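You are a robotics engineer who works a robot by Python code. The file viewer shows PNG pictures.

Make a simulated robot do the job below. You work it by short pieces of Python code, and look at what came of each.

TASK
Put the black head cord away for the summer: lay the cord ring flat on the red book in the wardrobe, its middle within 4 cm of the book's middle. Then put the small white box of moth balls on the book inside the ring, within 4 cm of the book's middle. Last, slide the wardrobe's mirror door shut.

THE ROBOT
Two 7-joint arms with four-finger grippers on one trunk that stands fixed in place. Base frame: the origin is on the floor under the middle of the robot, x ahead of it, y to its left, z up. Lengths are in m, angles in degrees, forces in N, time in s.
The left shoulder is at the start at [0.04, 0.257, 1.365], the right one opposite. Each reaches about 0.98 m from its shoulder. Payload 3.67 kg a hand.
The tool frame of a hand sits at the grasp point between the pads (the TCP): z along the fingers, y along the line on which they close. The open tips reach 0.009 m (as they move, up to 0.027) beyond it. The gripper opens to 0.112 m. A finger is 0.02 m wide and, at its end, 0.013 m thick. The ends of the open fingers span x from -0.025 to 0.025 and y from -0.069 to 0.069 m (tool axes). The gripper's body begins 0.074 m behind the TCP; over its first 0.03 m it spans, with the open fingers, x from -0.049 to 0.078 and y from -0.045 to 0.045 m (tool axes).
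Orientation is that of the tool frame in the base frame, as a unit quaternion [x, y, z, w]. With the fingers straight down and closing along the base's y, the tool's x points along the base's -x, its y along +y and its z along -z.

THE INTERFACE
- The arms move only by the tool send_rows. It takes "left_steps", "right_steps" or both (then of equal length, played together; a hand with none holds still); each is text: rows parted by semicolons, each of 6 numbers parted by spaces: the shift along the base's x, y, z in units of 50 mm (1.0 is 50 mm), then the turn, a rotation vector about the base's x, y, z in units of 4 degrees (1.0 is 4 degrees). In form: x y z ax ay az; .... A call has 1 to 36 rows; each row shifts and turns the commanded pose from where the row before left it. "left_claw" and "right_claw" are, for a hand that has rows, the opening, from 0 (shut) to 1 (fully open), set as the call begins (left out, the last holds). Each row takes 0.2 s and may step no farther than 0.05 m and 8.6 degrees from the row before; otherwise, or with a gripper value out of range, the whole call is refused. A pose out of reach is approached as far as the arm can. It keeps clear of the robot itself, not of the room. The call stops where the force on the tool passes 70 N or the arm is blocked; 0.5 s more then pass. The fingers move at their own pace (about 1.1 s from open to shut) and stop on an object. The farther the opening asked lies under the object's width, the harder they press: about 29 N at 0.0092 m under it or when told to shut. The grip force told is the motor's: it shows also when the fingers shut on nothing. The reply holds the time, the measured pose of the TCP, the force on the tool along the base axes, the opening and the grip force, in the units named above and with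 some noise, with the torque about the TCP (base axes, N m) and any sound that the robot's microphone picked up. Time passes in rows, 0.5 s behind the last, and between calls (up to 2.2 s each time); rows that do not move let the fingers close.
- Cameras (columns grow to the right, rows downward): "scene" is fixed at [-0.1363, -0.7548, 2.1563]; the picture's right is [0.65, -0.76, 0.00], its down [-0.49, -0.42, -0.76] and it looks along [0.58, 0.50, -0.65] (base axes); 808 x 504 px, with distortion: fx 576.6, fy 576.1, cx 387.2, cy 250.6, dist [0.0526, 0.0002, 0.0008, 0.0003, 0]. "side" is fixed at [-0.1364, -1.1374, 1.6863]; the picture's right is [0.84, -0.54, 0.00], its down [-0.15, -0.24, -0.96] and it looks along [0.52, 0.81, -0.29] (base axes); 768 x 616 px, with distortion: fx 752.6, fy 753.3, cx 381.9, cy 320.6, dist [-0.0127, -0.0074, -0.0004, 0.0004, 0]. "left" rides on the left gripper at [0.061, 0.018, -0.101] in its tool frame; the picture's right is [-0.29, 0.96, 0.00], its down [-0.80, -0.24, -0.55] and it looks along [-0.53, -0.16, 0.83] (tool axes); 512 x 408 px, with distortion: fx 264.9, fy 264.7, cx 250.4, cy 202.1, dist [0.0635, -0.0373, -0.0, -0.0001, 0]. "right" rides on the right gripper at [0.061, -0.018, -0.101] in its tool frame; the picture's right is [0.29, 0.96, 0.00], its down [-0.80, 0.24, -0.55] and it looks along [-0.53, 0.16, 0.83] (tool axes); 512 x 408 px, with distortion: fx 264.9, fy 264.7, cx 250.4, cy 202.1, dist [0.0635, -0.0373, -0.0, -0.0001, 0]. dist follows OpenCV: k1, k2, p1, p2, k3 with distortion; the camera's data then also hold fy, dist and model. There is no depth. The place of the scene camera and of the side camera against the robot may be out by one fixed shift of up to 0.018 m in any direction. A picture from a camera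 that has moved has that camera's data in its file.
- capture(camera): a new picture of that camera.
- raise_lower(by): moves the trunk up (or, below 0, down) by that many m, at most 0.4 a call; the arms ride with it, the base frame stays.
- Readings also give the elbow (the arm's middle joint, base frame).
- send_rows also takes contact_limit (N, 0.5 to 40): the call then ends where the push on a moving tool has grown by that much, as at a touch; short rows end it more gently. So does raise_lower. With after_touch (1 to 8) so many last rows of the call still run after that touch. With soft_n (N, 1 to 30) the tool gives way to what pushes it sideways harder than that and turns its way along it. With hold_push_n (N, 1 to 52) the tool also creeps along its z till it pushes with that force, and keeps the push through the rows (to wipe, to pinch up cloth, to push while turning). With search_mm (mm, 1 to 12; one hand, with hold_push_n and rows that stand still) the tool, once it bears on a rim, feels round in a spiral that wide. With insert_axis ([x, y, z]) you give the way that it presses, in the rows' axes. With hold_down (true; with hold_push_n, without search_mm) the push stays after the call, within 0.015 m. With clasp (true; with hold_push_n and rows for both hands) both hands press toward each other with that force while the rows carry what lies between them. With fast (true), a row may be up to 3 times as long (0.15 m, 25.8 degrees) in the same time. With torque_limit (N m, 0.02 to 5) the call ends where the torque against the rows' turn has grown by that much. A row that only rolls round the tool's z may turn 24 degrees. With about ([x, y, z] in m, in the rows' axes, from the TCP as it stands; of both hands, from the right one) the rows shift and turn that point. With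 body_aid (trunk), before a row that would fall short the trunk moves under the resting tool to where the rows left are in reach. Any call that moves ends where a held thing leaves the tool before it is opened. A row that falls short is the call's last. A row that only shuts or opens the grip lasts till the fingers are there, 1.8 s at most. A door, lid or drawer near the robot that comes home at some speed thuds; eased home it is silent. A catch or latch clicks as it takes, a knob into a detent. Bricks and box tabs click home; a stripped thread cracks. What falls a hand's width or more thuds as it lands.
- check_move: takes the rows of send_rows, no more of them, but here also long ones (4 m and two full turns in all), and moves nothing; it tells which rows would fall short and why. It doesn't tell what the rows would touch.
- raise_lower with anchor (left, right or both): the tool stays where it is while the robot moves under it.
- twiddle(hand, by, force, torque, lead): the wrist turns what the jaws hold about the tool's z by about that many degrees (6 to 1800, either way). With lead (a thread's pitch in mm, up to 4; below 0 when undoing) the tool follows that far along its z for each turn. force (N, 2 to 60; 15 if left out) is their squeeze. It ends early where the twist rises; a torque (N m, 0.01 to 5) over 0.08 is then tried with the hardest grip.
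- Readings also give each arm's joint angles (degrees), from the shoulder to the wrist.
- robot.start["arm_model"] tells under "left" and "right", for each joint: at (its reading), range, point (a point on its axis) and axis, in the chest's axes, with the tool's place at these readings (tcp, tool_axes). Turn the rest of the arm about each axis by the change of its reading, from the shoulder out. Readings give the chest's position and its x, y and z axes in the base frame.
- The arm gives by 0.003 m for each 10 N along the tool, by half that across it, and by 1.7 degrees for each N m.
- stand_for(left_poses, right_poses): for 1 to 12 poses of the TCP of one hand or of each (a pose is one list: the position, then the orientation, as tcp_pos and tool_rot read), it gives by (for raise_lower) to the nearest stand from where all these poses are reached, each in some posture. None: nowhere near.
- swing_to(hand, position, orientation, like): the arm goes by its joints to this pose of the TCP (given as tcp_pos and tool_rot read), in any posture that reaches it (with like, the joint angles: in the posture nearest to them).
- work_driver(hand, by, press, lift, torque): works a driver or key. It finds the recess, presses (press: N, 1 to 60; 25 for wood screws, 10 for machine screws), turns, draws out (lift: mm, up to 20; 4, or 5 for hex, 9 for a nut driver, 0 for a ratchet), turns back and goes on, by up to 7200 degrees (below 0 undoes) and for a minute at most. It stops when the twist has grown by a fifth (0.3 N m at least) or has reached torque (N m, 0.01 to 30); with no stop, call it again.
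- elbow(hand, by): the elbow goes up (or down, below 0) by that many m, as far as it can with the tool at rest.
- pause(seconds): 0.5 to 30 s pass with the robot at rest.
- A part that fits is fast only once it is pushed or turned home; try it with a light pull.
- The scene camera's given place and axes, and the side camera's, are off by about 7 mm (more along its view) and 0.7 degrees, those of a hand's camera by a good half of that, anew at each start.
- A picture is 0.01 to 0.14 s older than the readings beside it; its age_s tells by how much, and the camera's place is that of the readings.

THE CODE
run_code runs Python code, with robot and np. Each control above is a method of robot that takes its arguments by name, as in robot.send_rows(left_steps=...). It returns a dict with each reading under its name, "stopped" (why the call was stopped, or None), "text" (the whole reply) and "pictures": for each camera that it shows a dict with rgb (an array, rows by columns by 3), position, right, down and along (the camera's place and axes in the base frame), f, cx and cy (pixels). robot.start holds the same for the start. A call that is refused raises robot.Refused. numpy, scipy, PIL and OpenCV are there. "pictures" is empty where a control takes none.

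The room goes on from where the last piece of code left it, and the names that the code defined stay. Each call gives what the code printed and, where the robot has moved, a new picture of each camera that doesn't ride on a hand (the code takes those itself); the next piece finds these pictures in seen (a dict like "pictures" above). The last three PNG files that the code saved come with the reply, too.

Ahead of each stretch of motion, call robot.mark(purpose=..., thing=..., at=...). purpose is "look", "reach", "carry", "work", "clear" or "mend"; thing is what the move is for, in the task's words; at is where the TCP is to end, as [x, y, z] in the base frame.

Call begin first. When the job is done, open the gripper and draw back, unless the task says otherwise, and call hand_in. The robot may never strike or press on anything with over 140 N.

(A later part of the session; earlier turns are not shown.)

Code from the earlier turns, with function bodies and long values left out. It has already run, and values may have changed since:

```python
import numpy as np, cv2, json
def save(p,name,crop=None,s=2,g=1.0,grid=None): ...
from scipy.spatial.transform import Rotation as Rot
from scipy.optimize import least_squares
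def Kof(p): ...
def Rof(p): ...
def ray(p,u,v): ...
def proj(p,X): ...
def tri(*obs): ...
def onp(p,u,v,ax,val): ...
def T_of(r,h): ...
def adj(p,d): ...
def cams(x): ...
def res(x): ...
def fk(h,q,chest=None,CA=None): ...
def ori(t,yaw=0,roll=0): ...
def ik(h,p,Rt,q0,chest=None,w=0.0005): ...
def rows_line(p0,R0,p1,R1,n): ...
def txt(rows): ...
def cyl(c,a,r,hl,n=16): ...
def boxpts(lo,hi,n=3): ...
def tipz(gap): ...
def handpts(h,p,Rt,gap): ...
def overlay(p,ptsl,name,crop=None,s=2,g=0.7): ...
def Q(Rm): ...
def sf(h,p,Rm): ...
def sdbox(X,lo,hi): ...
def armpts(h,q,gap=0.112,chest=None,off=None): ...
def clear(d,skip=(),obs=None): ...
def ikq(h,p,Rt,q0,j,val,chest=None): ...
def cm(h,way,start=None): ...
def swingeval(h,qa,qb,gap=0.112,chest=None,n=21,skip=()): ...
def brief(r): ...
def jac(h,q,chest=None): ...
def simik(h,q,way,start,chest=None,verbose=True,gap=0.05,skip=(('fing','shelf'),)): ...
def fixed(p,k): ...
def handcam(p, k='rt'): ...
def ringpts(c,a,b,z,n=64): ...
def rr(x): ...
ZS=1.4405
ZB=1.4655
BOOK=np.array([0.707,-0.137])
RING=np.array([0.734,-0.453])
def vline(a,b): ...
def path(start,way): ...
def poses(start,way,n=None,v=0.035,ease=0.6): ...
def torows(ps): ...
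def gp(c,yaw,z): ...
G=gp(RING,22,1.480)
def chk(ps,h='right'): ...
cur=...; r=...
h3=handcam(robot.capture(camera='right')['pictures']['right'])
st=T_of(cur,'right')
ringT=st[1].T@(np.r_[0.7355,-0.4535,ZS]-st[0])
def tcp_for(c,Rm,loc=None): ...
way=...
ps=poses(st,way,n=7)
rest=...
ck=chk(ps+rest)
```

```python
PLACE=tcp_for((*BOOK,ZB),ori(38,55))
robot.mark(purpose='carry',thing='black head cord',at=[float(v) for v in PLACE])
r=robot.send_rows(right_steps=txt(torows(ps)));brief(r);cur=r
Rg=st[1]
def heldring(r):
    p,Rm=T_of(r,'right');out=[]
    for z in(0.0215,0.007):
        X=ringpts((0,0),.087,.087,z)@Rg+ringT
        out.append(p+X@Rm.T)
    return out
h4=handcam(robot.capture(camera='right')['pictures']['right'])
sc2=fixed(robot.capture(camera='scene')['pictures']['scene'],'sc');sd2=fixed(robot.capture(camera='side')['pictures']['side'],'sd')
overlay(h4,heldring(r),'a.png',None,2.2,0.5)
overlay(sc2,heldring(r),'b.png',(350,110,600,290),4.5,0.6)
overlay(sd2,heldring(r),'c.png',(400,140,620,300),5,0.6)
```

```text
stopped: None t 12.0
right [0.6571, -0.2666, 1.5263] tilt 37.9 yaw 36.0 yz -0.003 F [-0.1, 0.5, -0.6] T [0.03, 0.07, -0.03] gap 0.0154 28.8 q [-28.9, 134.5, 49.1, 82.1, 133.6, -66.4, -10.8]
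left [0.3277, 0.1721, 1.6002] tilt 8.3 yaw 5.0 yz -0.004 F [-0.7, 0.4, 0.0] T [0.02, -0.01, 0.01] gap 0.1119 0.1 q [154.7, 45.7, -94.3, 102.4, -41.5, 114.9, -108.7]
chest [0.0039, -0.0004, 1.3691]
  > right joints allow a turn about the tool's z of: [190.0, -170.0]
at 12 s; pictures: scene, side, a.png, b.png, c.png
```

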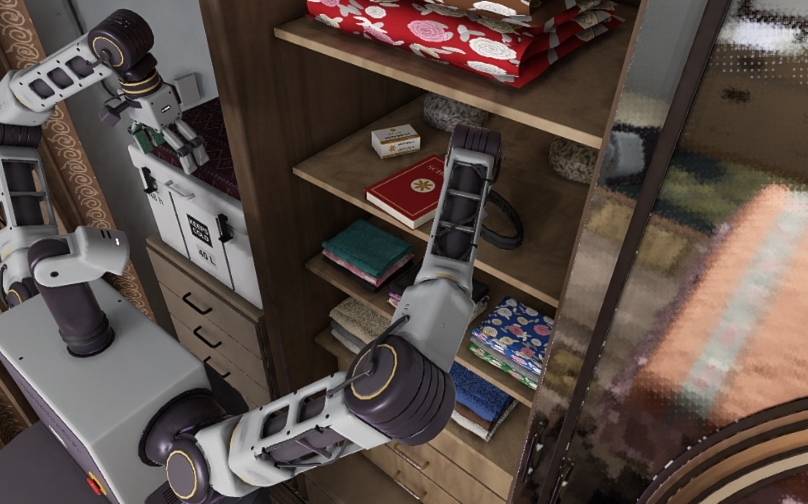

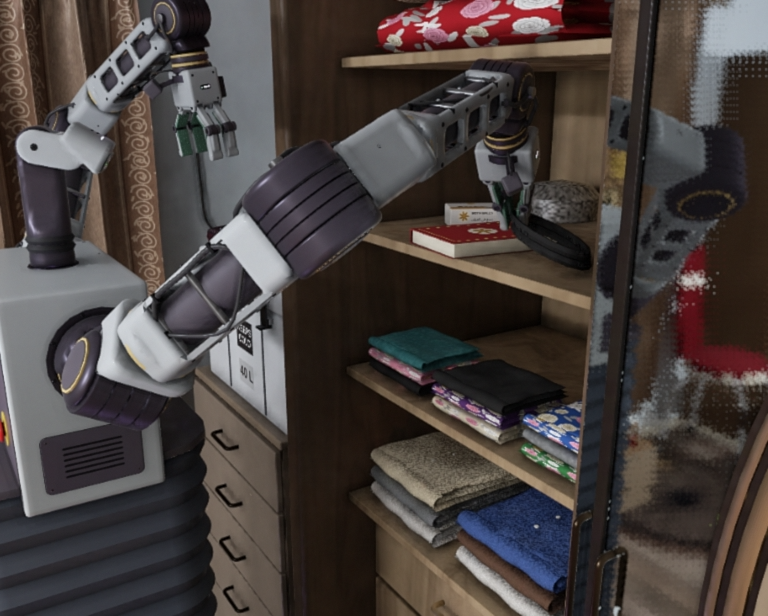

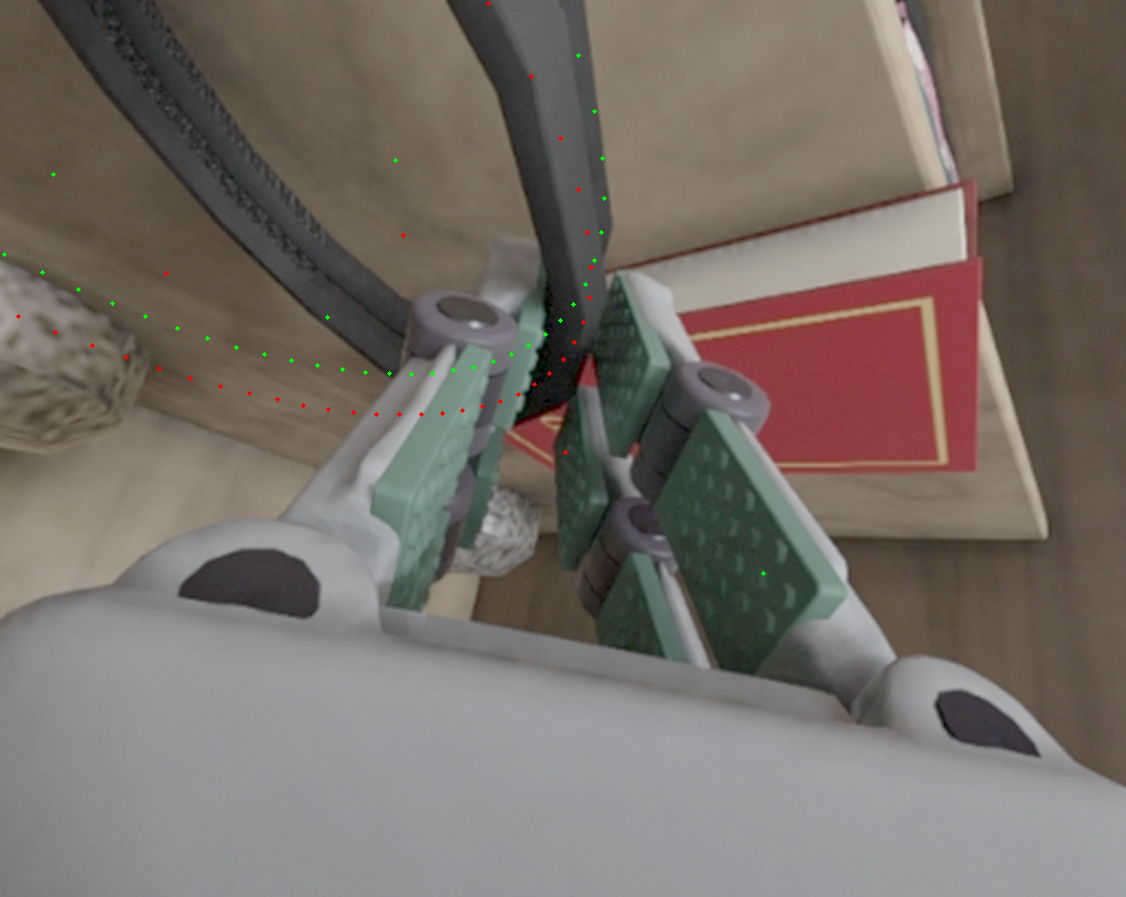

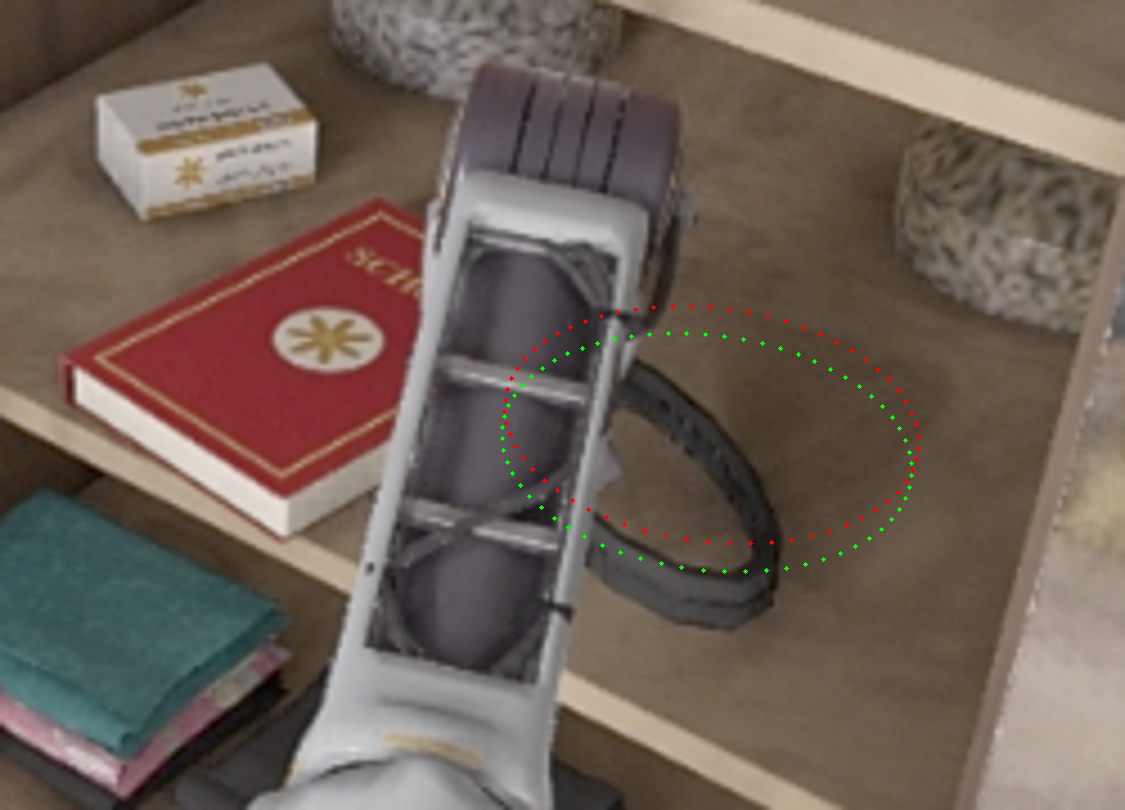

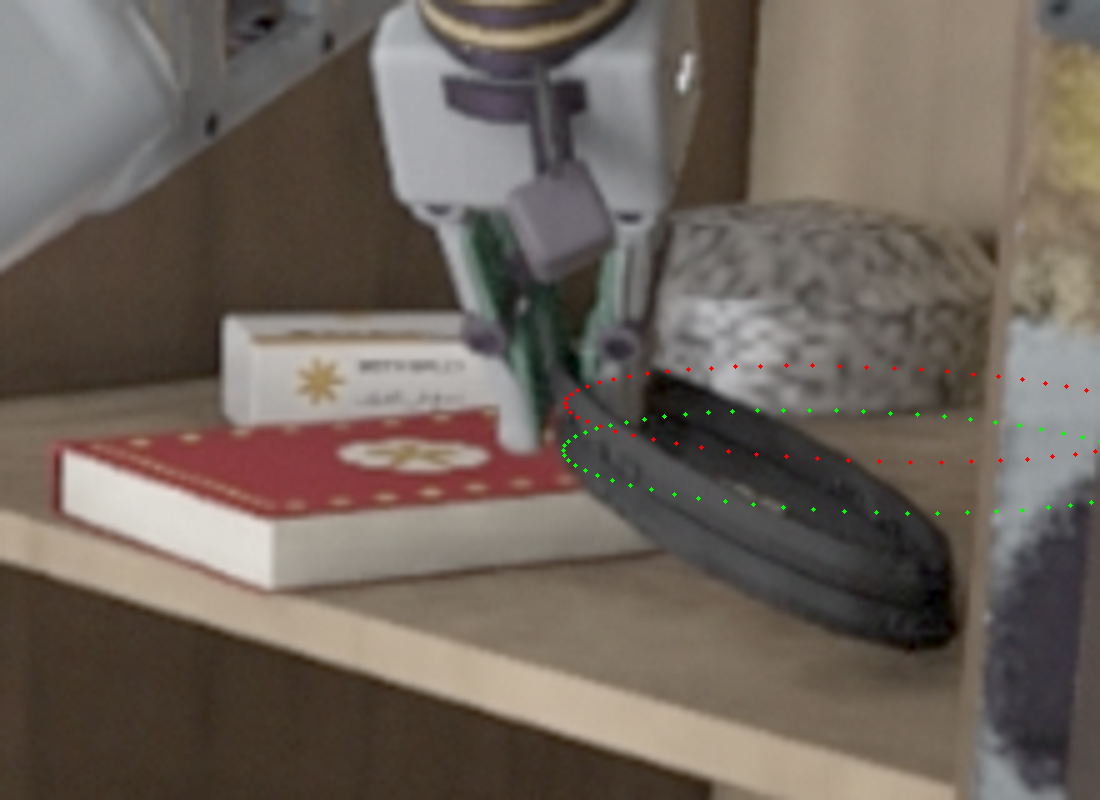

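```python
save(sc2,'a.png',(455,170,545,265),11,0.5,10)
save(sd2,'b.png',(490,185,605,285),10,0.45,10)
save(h4,'c.png',(0,0,330,240),4,0.5,20)
```

```text
at 12 s; pictures: a.png, b.png, c.png
```

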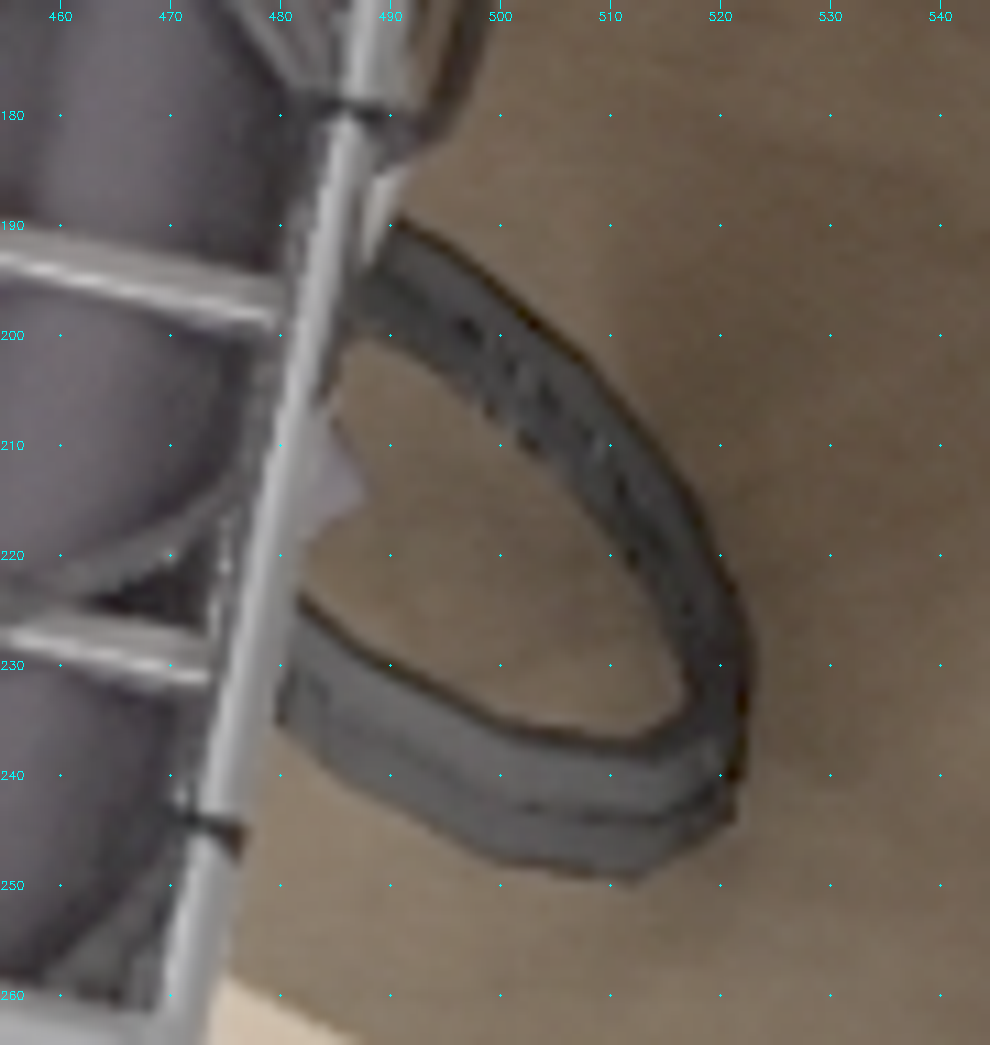

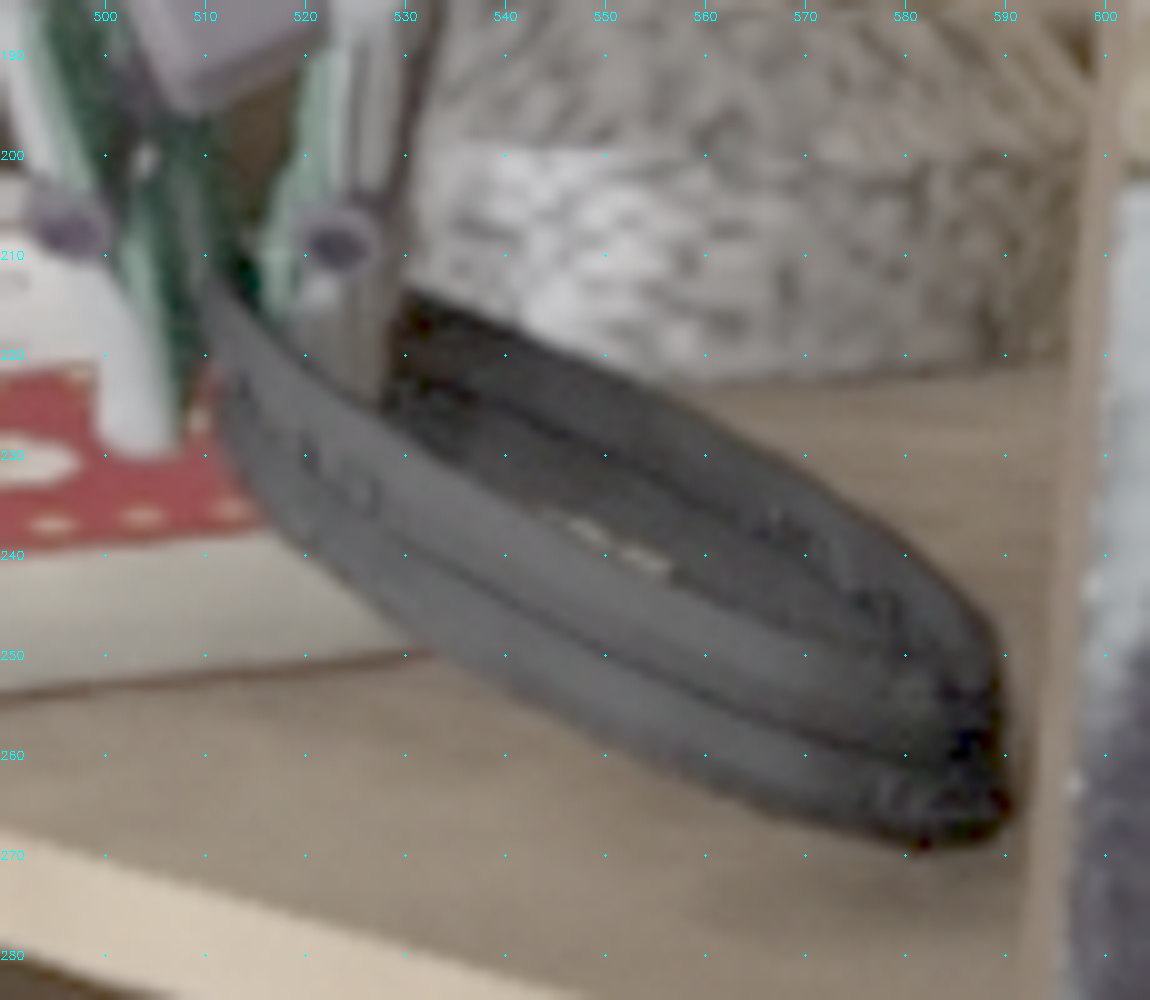

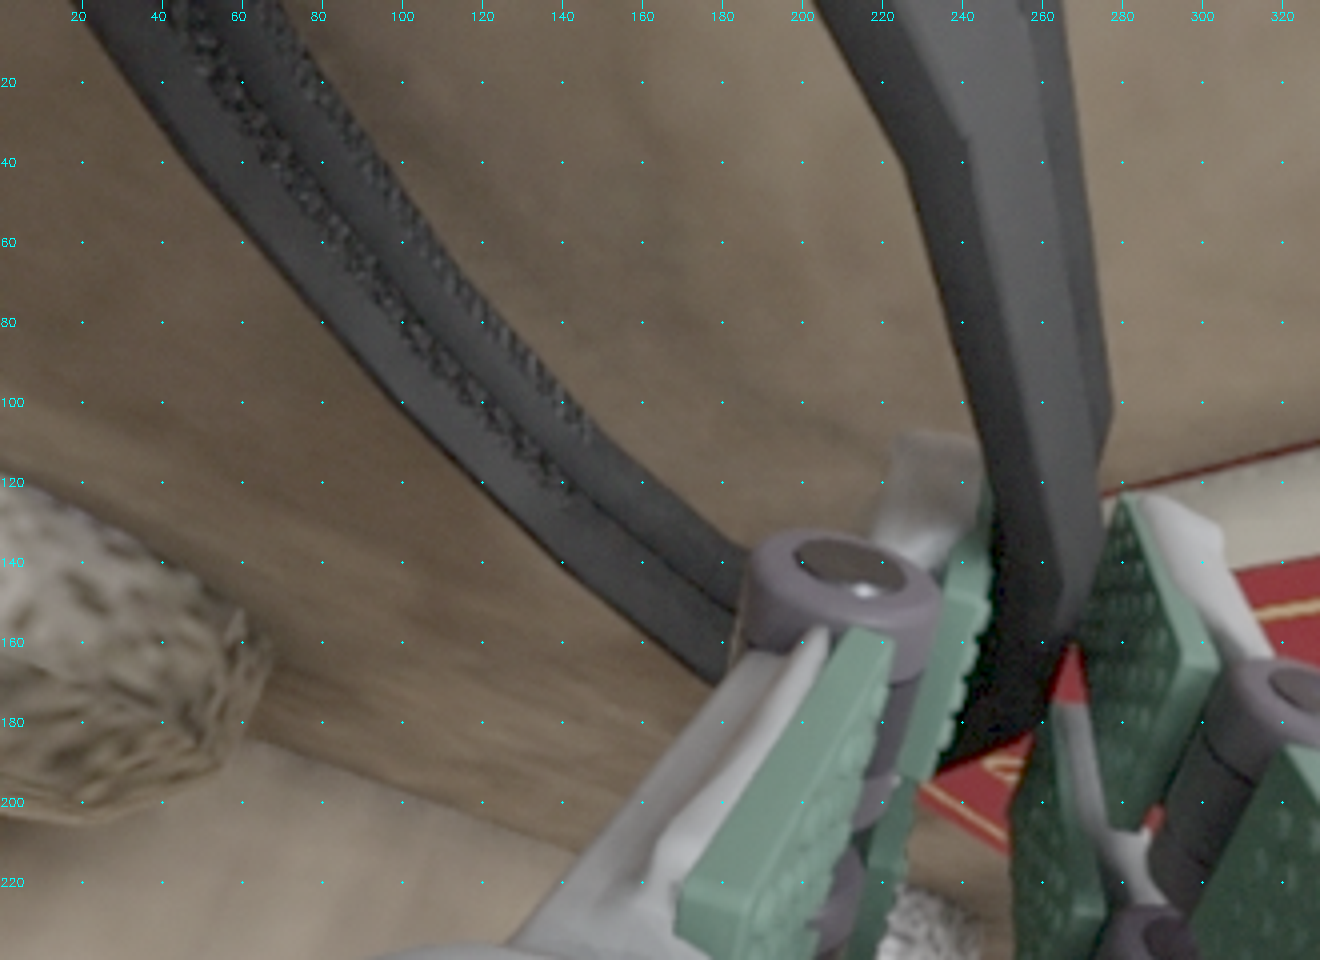

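```python
def curve(x,n=240):
    th=np.linspace(0,2*np.pi,n,endpoint=False);B=np.c_[np.ones(n),np.cos(th),np.sin(th),np.cos(2*th),np.sin(2*th),np.cos(3*th),np.sin(3*th)]
    return B@x.reshape(7,3)
def pdist(U,uv):
    a=U;b=np.roll(U,-1,0);d=b-a;t=np.clip(((uv-a)*d).sum(1)/((d*d).sum(1)+1e-12),0,1);return np.linalg.norm(a+t[:,None]*d-uv,axis=1).min()
def fitcurve(obs,x0,flat=None):
    def f(x):
        X=curve(x);r=[]
        for p,uvs,sig in obs:
            dep=(X-p['position'])@p['along'];U=proj(p,X);c=(X-p['position'])@Rof(p).T
            bad=(dep<0.02)|(np.hypot(c[:,0],c[:,1])>1.35*dep);U[bad]=np.nan
            for uv in uvs:
                a=U;b=np.roll(U,-1,0);d=b-a;t=np.clip(((np.array(uv)-a)*d).sum(1)/((d*d).sum(1)+1e-12),0,1);r.append(np.nanmin(np.linalg.norm(a+t[:,None]*d-uv,axis=1))/sig)
        seg=np.linalg.norm(np.roll(X,-1,0)-X,axis=1)
        r=np.r_[r,(seg.sum()-0.547)/0.005,(seg[::10]/seg.mean()-1)/0.15,x[9:15]/0.01,x[15:]/0.004]
        if flat is not None: r=np.r_[r,(X[::20,2]-flat)/0.001]
        return r
    o=least_squares(f,x0,x_scale=0.01);return o.x,o.fun
obs=[(sc2,[(489,193),(497,197),(507,206),(515,217),(519.5,228),(519,236),(512,240),(501,239.5),(490,234),(481.5,228)],1),
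(sd2,[(511,216),(517,225),(528,232),(540,239.5),(555,246),(570,252),(582,255),(587,253),(583,245),(572,236),(560,228),(545,222),(532,218)],1),
(h4,[(32,0),(70,50),(110,96),(150,136),(180,160),(232,0),(241,35),(252,90),(262,145),(255,175)],4)]
x0=np.zeros((7,3));x0[0]=(0.67,-0.35,1.49);x0[1]=(0.0,0.10,0.02);x0[2]=(0.065,0,0)
xs,fun=fitcurve(obs,x0.ravel());print(np.round(fun[:33],1));X=curve(xs);print(X[::12]);print(X.mean(0))
overlay(h4,[X[::3]],'a.png',None,2,0.5);overlay(sc2,[X[::3]],'b.png',(400,150,560,270),5,0.6);overlay(sd2,[X[::3]],'c.png',(470,170,610,290),6,0.6)
```

```text
[0.9 0.9 0.1 0.3 2.4 3.8 0.9 2.2 0.9 0.7 1.5 1.4 1.  1.4 1.1 1.  1.2 0.3
 0.9 0.7 0.  0.1 0.1 2.9 0.1 1.5 0.9 0.2 0.7 0.3 1.6 1.  0. ]
[[ 0.6939 -0.2523  1.5076]
 [ 0.7167 -0.2628  1.4999]
 [ 0.7318 -0.2841  1.492 ]
 [ 0.7385 -0.3093  1.4825]
 [ 0.7395 -0.333   1.4688]
 [ 0.738  -0.355   1.4505]
 [ 0.7367 -0.3776  1.4316]
 [ 0.7354 -0.4018  1.4186]
 [ 0.7324 -0.4248  1.417 ]
 [ 0.7255 -0.4406  1.4271]
 [ 0.7135 -0.444   1.444 ]
 [ 0.6967 -0.4344  1.4605]
 [ 0.6769 -0.4162  1.4721]
 [ 0.6564 -0.3955  1.4789]
 [ 0.6381 -0.3756  1.4844]
 [ 0.6252 -0.3555  1.4921]
 [ 0.6206 -0.3322  1.5021]
 [ 0.6266 -0.3047  1.5113]
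 [ 0.6432 -0.2773  1.5157]
 [ 0.6675 -0.2576  1.5138]]
[ 0.6927 -0.3517  1.4735]
at 12 s; pictures: a.png, b.png, c.png
```

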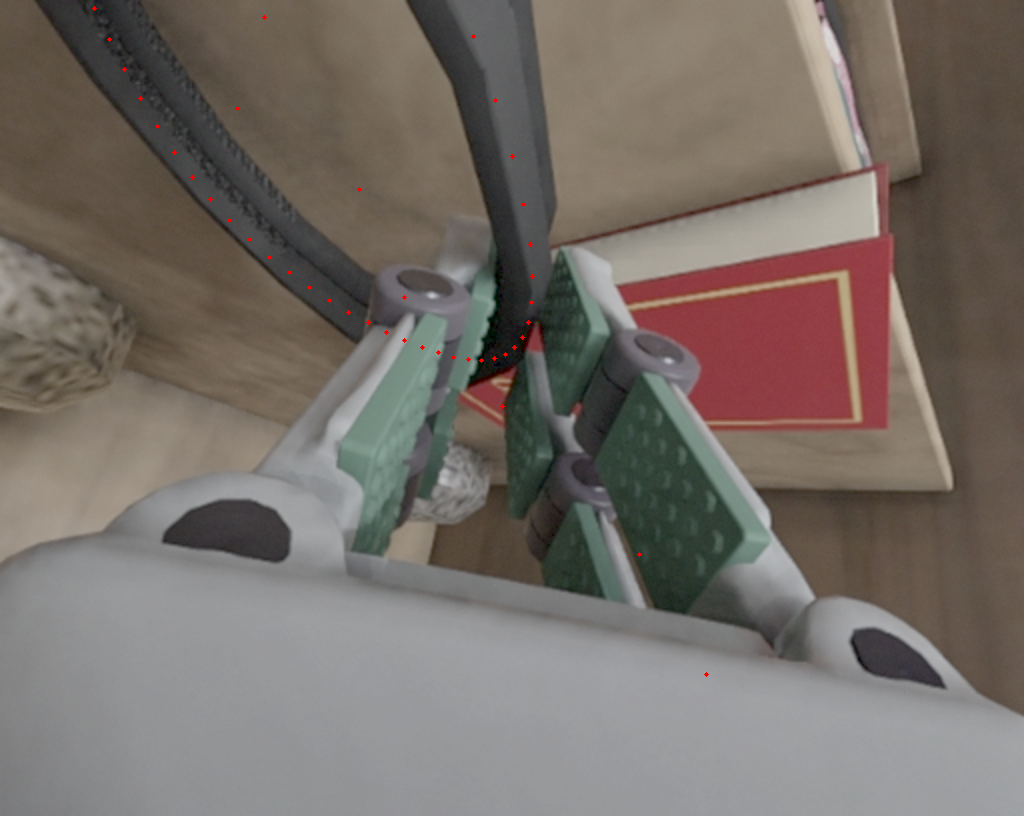

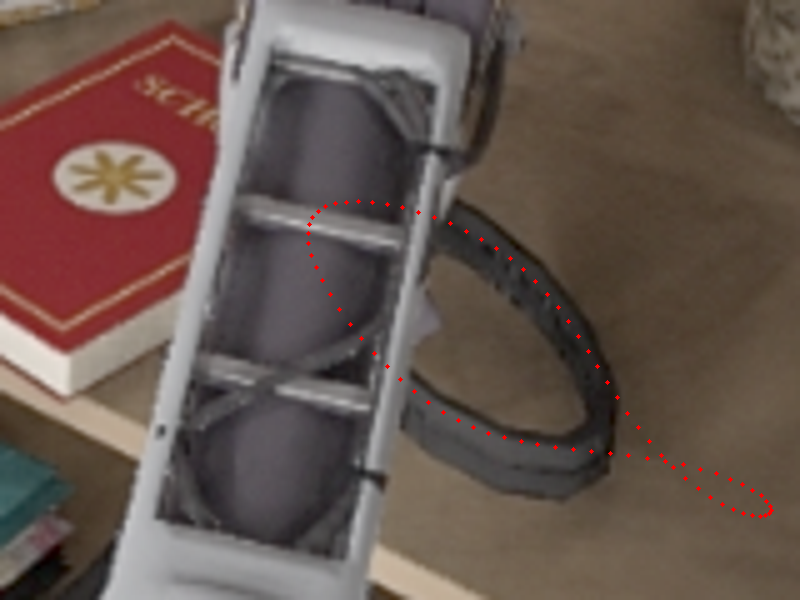

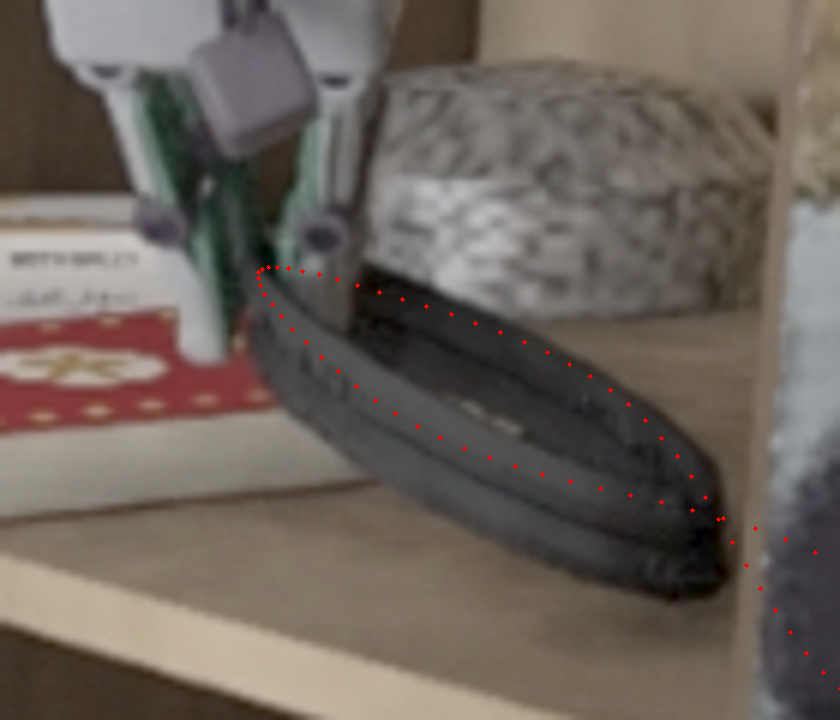

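```python
def fitcurve(obs,x0,flat=None,Ls=0.005,L0=0.547,s2=0.01,s3=0.004):
    def f(x):
        X=curve(x);r=[]
        for p,uvs,sig in obs:
            dep=(X-p['position'])@p['along'];U=proj(p,X);c=(X-p['position'])@Rof(p).T
            bad=(dep<0.02)|(np.hypot(c[:,0],c[:,1])>1.35*dep);U[bad]=np.nan
            for uv in uvs:
                a=U;b=np.roll(U,-1,0);d=b-a;t=np.clip(((np.array(uv)-a)*d).sum(1)/((d*d).sum(1)+1e-12),0,1);r.append(np.nanmin(np.linalg.norm(a+t[:,None]*d-uv,axis=1))/sig)
        seg=np.linalg.norm(np.roll(X,-1,0)-X,axis=1)
        r=np.r_[r,(seg.sum()-L0)/Ls,(seg[::10]/seg.mean()-1)/0.3,x[9:15]/s2,x[15:]/s3]
        if flat is not None: r=np.r_[r,(X[::20,2]-flat)/0.001]
        return r
    o=least_squares(f,x0,x_scale=0.01);return o.x,o.fun
print(tri((sc2,519,236),(sd2,587,253)),tri((sc2,512,249.5),(sd2,582,269.5)))
x0=np.zeros((7,3));x0[0]=(0.675,-0.33,1.495);x0[1]=(0.0,0.075,0.02);x0[2]=(0.06,0,0)
xs,fun=fitcurve(obs,x0.ravel(),Ls=1,L0=0.45,s2=0.005,s3=0.002);print(np.round(fun[:33],1));X=curve(xs);print(X[::12]);print(X.mean(0),np.linalg.norm(np.roll(X,-1,0)-X,axis=1).sum())
overlay(h4,[X[::3]],'a.png',None,2,0.5);overlay(sc2,[X[::3]],'b.png',(400,150,560,270),5,0.6);overlay(sd2,[X[::3]],'c.png',(470,170,610,290),6,0.6)
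```

```text
(array([ 0.6826, -0.3891,  1.4712]), [array([ 2.4, -1.2]), array([-3.2,  1.5])]) (array([ 0.6708, -0.3885,  1.4467]), [array([ 4.1, -1.9]), array([-5.5,  2.4])])
[0.  0.4 0.  0.1 0.3 0.  0.1 0.4 0.  0.4 1.4 1.  0.5 0.1 0.3 0.2 0.  0.1
 0.7 0.1 0.7 0.2 0.1 0.2 0.5 1.1 0.9 0.2 0.4 0.2 1.1 0.9 0.5]
[[ 0.6796 -0.2499  1.5104]
 [ 0.699  -0.2496  1.5062]
 [ 0.718  -0.257   1.5   ]
 [ 0.7336 -0.271   1.4926]
 [ 0.7428 -0.2893  1.4848]
 [ 0.7447 -0.3096  1.4772]
 [ 0.7396 -0.3302  1.4709]
 [ 0.7289 -0.3496  1.4666]
 [ 0.7138 -0.3666  1.4653]
 [ 0.6952 -0.38    1.4672]
 [ 0.6741 -0.3882  1.472 ]
 [ 0.6527 -0.3899  1.4787]
 [ 0.6339 -0.3847  1.486 ]
 [ 0.6209 -0.373   1.4929]
 [ 0.6155 -0.356   1.4987]
 [ 0.6173 -0.3356  1.5035]
 [ 0.6244 -0.3136  1.5074]
 [ 0.6348 -0.292   1.5105]
 [ 0.6473 -0.2727  1.5123]
 [ 0.6621 -0.258   1.5125]]
[ 0.6789 -0.3208  1.4908] 0.43537359996100744
at 12 s; pictures: a.png, b.png, c.png
```

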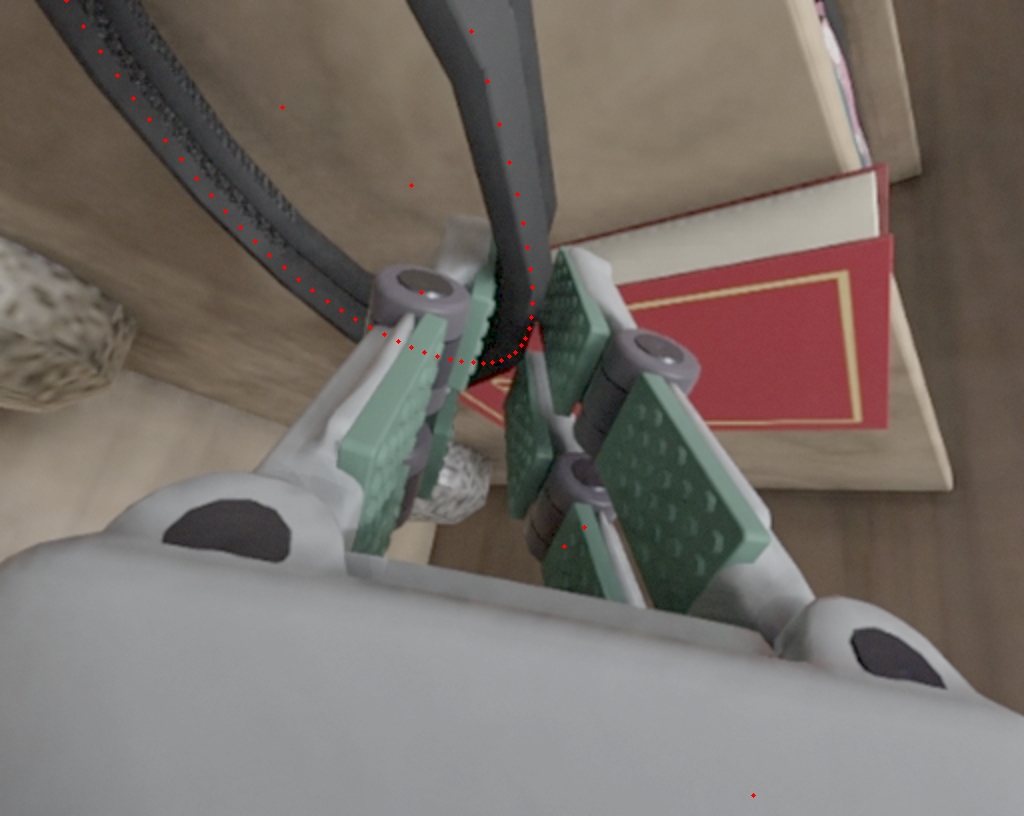

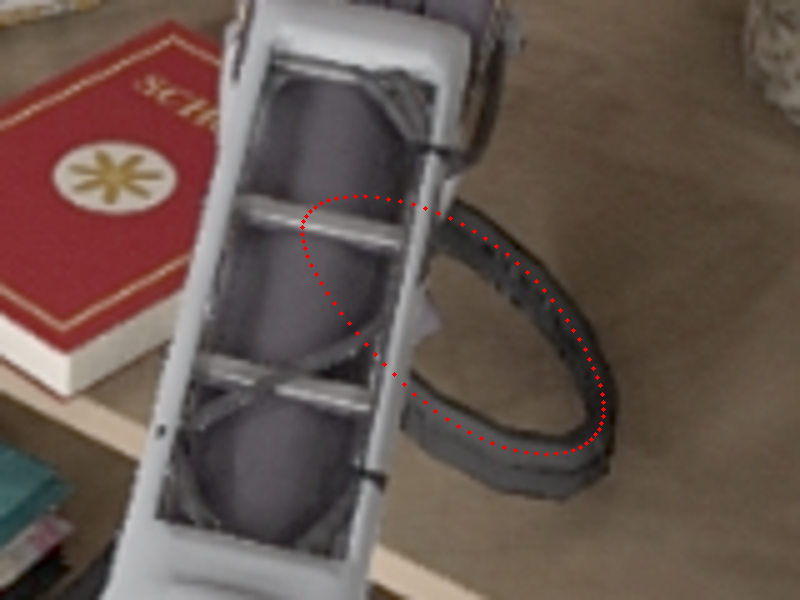

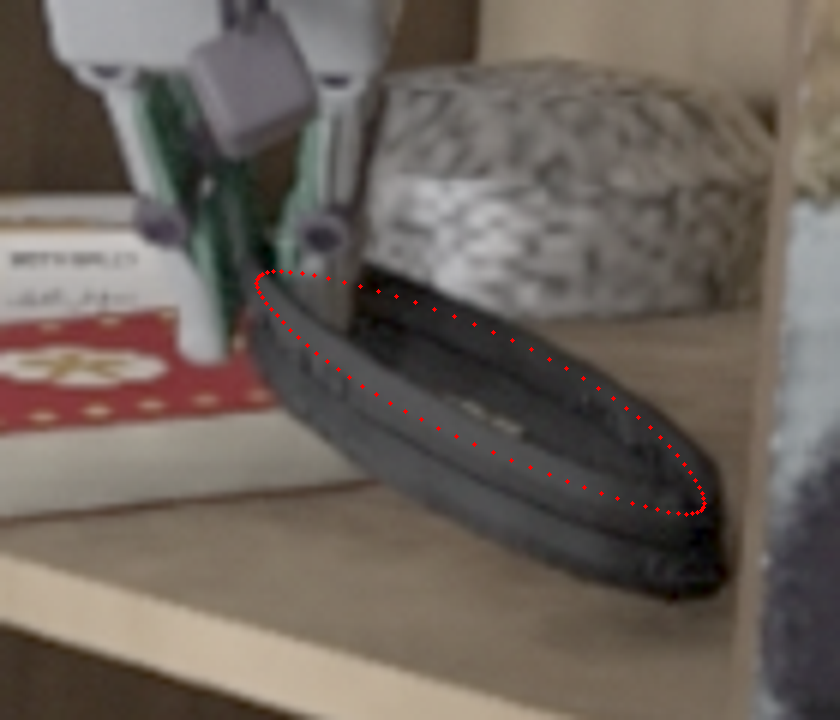

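```python
def orr(t,yaw,roll):
    u=np.array([np.cos(np.radians(yaw)),np.sin(np.radians(yaw)),0]);return Rot.from_rotvec(-u*np.radians(roll)).as_matrix()@ori(t,yaw)
st=T_of(cur,'right')
YP=56
PLACE=tcp_for((*BOOK,ZB),ori(38,YP));print(PLACE)
ABOVE=PLACE+[-0.003,0.002,0.034]
ps=poses(st,[((0.642,-0.20,1.538),orr(38,46,15)),(ABOVE,orr(38,YP,17))],n=8)
rest=poses(ps[-1],[(PLACE,ori(38,YP))],n=4)[1:]
print(chk(ps+rest))
simik('right',cur['right_joint angles'],[(p,Rm,1) for p,Rm in ps[1:]+rest],st,gap=0.02)
Xl=(X-st[0])@st[1]
for p,Rm in ps+rest: Y=p+Xl@Rm.T;print(Y.mean(0),round(Y[:,2].min()-0.0215,4),round(Y[:,2].max()-0.0215,4))
```

```text
[ 0.6361 -0.0879  1.504 ]
every row is in reach
   [ 0.6542 -0.2582  1.5291] [-28. 135.  49.  84. 132. -65. -12.] err 0.000 elbow [ 0.1832 -0.4872  1.5892] (0.021, 'wrist', 'upper')
   [ 0.65   -0.2431  1.533 ] [-27. 136.  49.  86. 130. -64. -13.] err 0.000 elbow [ 0.1799 -0.4832  1.5953] (0.024, 'wrist', 'upper')
   [ 0.6454 -0.2218  1.5367] [-26. 137.  50.  88. 127. -62. -14.] err 0.000 elbow [ 0.1785 -0.4769  1.6022] (0.032, 'wrist', 'upper')
   [ 0.6414 -0.1954  1.538 ] [-26. 138.  51.  90. 127. -61. -15.] err 0.000 elbow [ 0.1816 -0.4696  1.607 ] (0.037, 'wrist', 'upper')
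   [ 0.6381 -0.1649  1.538 ] [-27. 140.  53.  90. 128. -60. -16.] err 0.000 elbow [ 0.1882 -0.4599  1.6114] (0.038, 'wrist', 'upper')
   [ 0.6355 -0.1331  1.538 ] [-28. 143.  54.  90. 129. -58. -16.] err 0.000 elbow [ 0.1965 -0.4471  1.6165] (0.038, 'wrist', 'upper')
   [ 0.6339 -0.105   1.538 ] [-29. 145.  56.  89. 130. -58. -16.] err 0.000 elbow [ 0.2049 -0.4337  1.621 ] (0.037, 'wrist', 'upper')
   [ 0.6331 -0.0859  1.538 ] [-30. 147.  57.  88. 130. -57. -17.] err 0.001 elbow [ 0.2109 -0.4242  1.6233] (0.035, 'wrist', 'upper')
   [ 0.6337 -0.0863  1.5314] [-32. 147.  57.  87. 132. -58. -17.] err 0.000 elbow [ 0.2169 -0.4256  1.6184] (0.029, 'wrist', 'upper')
   [ 0.6346 -0.0869  1.521 ] [-34. 146.  58.  86. 136. -60. -17.] err 0.000 elbow [ 0.2257 -0.4285  1.61  ] (0.024, 'wrist', 'upper')
   [ 0.6355 -0.0875  1.5106] [-36. 146.  59.  84. 139. -61. -18.] err 0.000 elbow [ 0.2345 -0.4312  1.6012] (0.026, 'wrist', 'upper')
   [ 0.6361 -0.0879  1.504 ] [-38. 145.  60.  83. 141. -62. -18.] err 0.000 elbow [ 0.2399 -0.4327  1.5954] (0.034, 'wrist', 'upper')
[ 0.6789 -0.3208  1.4908] 1.4438 1.4911
[ 0.6788 -0.3132  1.4968] 1.4532 1.4937
[ 0.6786 -0.299   1.5058] 1.4672 1.4976
[ 0.6783 -0.2774  1.5145] 1.4807 1.5015
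[ 0.6781 -0.2497  1.5183] 1.4869 1.5031
[ 0.678  -0.2172  1.5193] 1.4889 1.5032
[ 0.678  -0.1835  1.52  ] 1.4902 1.5034
[ 0.6783 -0.1538  1.5203] 1.4908 1.5037
[ 0.6786 -0.1338  1.5204] 1.4909 1.5039
[ 0.6783 -0.1335  1.5101] 1.4771 1.4962
[ 0.6774 -0.1329  1.494 ] 1.4556 1.4856
[ 0.6761 -0.132   1.4782] 1.4343 1.4753
[ 0.675  -0.1313  1.4683] 1.4211 1.4689
at 12 s; pictures: scene, side
```

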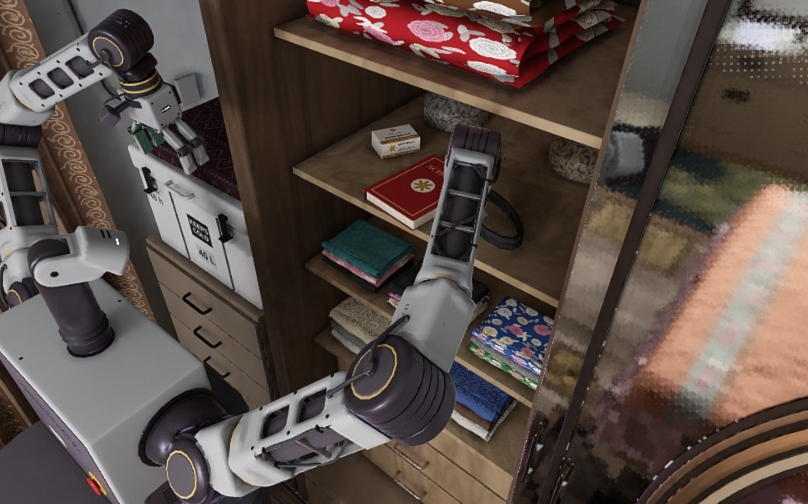

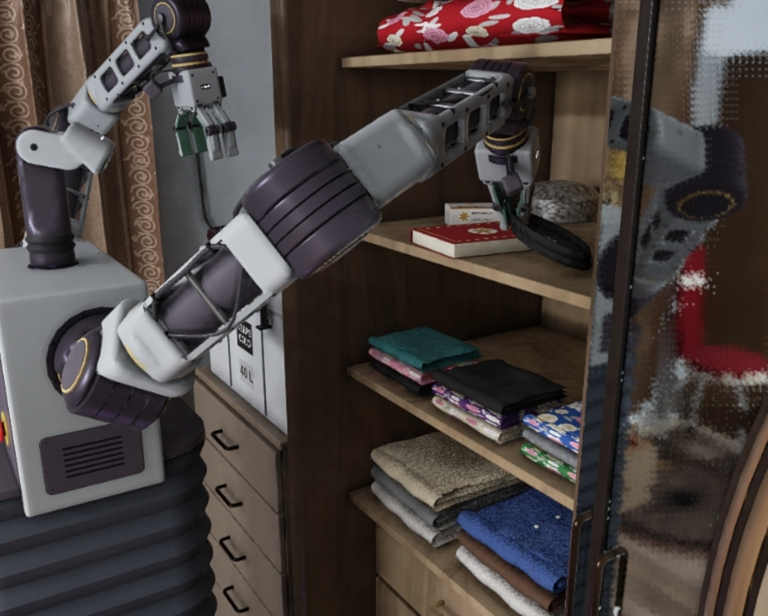

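```python
YP=57
PLACE=tcp_for((BOOK[0]+0.009,BOOK[1]-0.002,ZB),ori(38,YP));print(PLACE)
ABOVE=PLACE+[-0.002,0.001,0.032]
ps=poses(st,[((0.645,-0.20,1.538),orr(38,46,15)),(ABOVE,orr(38,YP,17))],n=8)
rest=poses(ps[-1],[(PLACE,ori(38,YP))],n=4)[1:]
ck=chk(ps+rest);print(ck)
if ck.startswith('every'):
    robot.mark(purpose='carry',thing='black head cord',at=[float(v) for v in PLACE])
    r=robot.send_rows(right_steps=txt(torows(ps)));brief(r);cur=r
def snap():
    return handcam(robot.capture(camera='right')['pictures']['right']),fixed(robot.capture(camera='scene')['pictures']['scene'],'sc'),fixed(robot.capture(camera='side')['pictures']['side'],'sd')
h5,sc3,sd3=snap()
p,Rm=T_of(cur,'right');Y=p+Xl@Rm.T
overlay(h5,[Y[::3]],'a.png',None,2,0.5);overlay(sc3,[Y[::3]],'b.png',(340,110,520,250),6,0.6);overlay(sd3,[Y[::3]],'c.png',(390,140,590,280),6,0.6)
```

```text
[ 0.6442 -0.0912  1.504 ]
every row is in reach
stopped: None t 14.1
right [0.643, -0.0881, 1.5379] tilt 41.2 yaw 57.0 yz -0.289 F [-1.2, 0.4, -0.2] T [0.02, 0.05, 0.01] gap 0.0147 29.2 q [-37.0, 144.5, 65.2, 86.6, 123.8, -61.0, -15.8]
left [0.3277, 0.1723, 1.6001] tilt 8.3 yaw 5.0 yz -0.004 F [0.6, 0.1, -0.2] T [-0.01, -0.03, -0.01] gap 0.1119 0.0 q [154.7, 45.7, -94.3, 102.4, -41.4, 114.9, -108.7]
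chest [0.0041, -0.0003, 1.3692]
  > right joints allow a turn about the tool's z of: [190.0, -160.0]
at 14 s; pictures: scene, side, a.png, b.png, c.png
```

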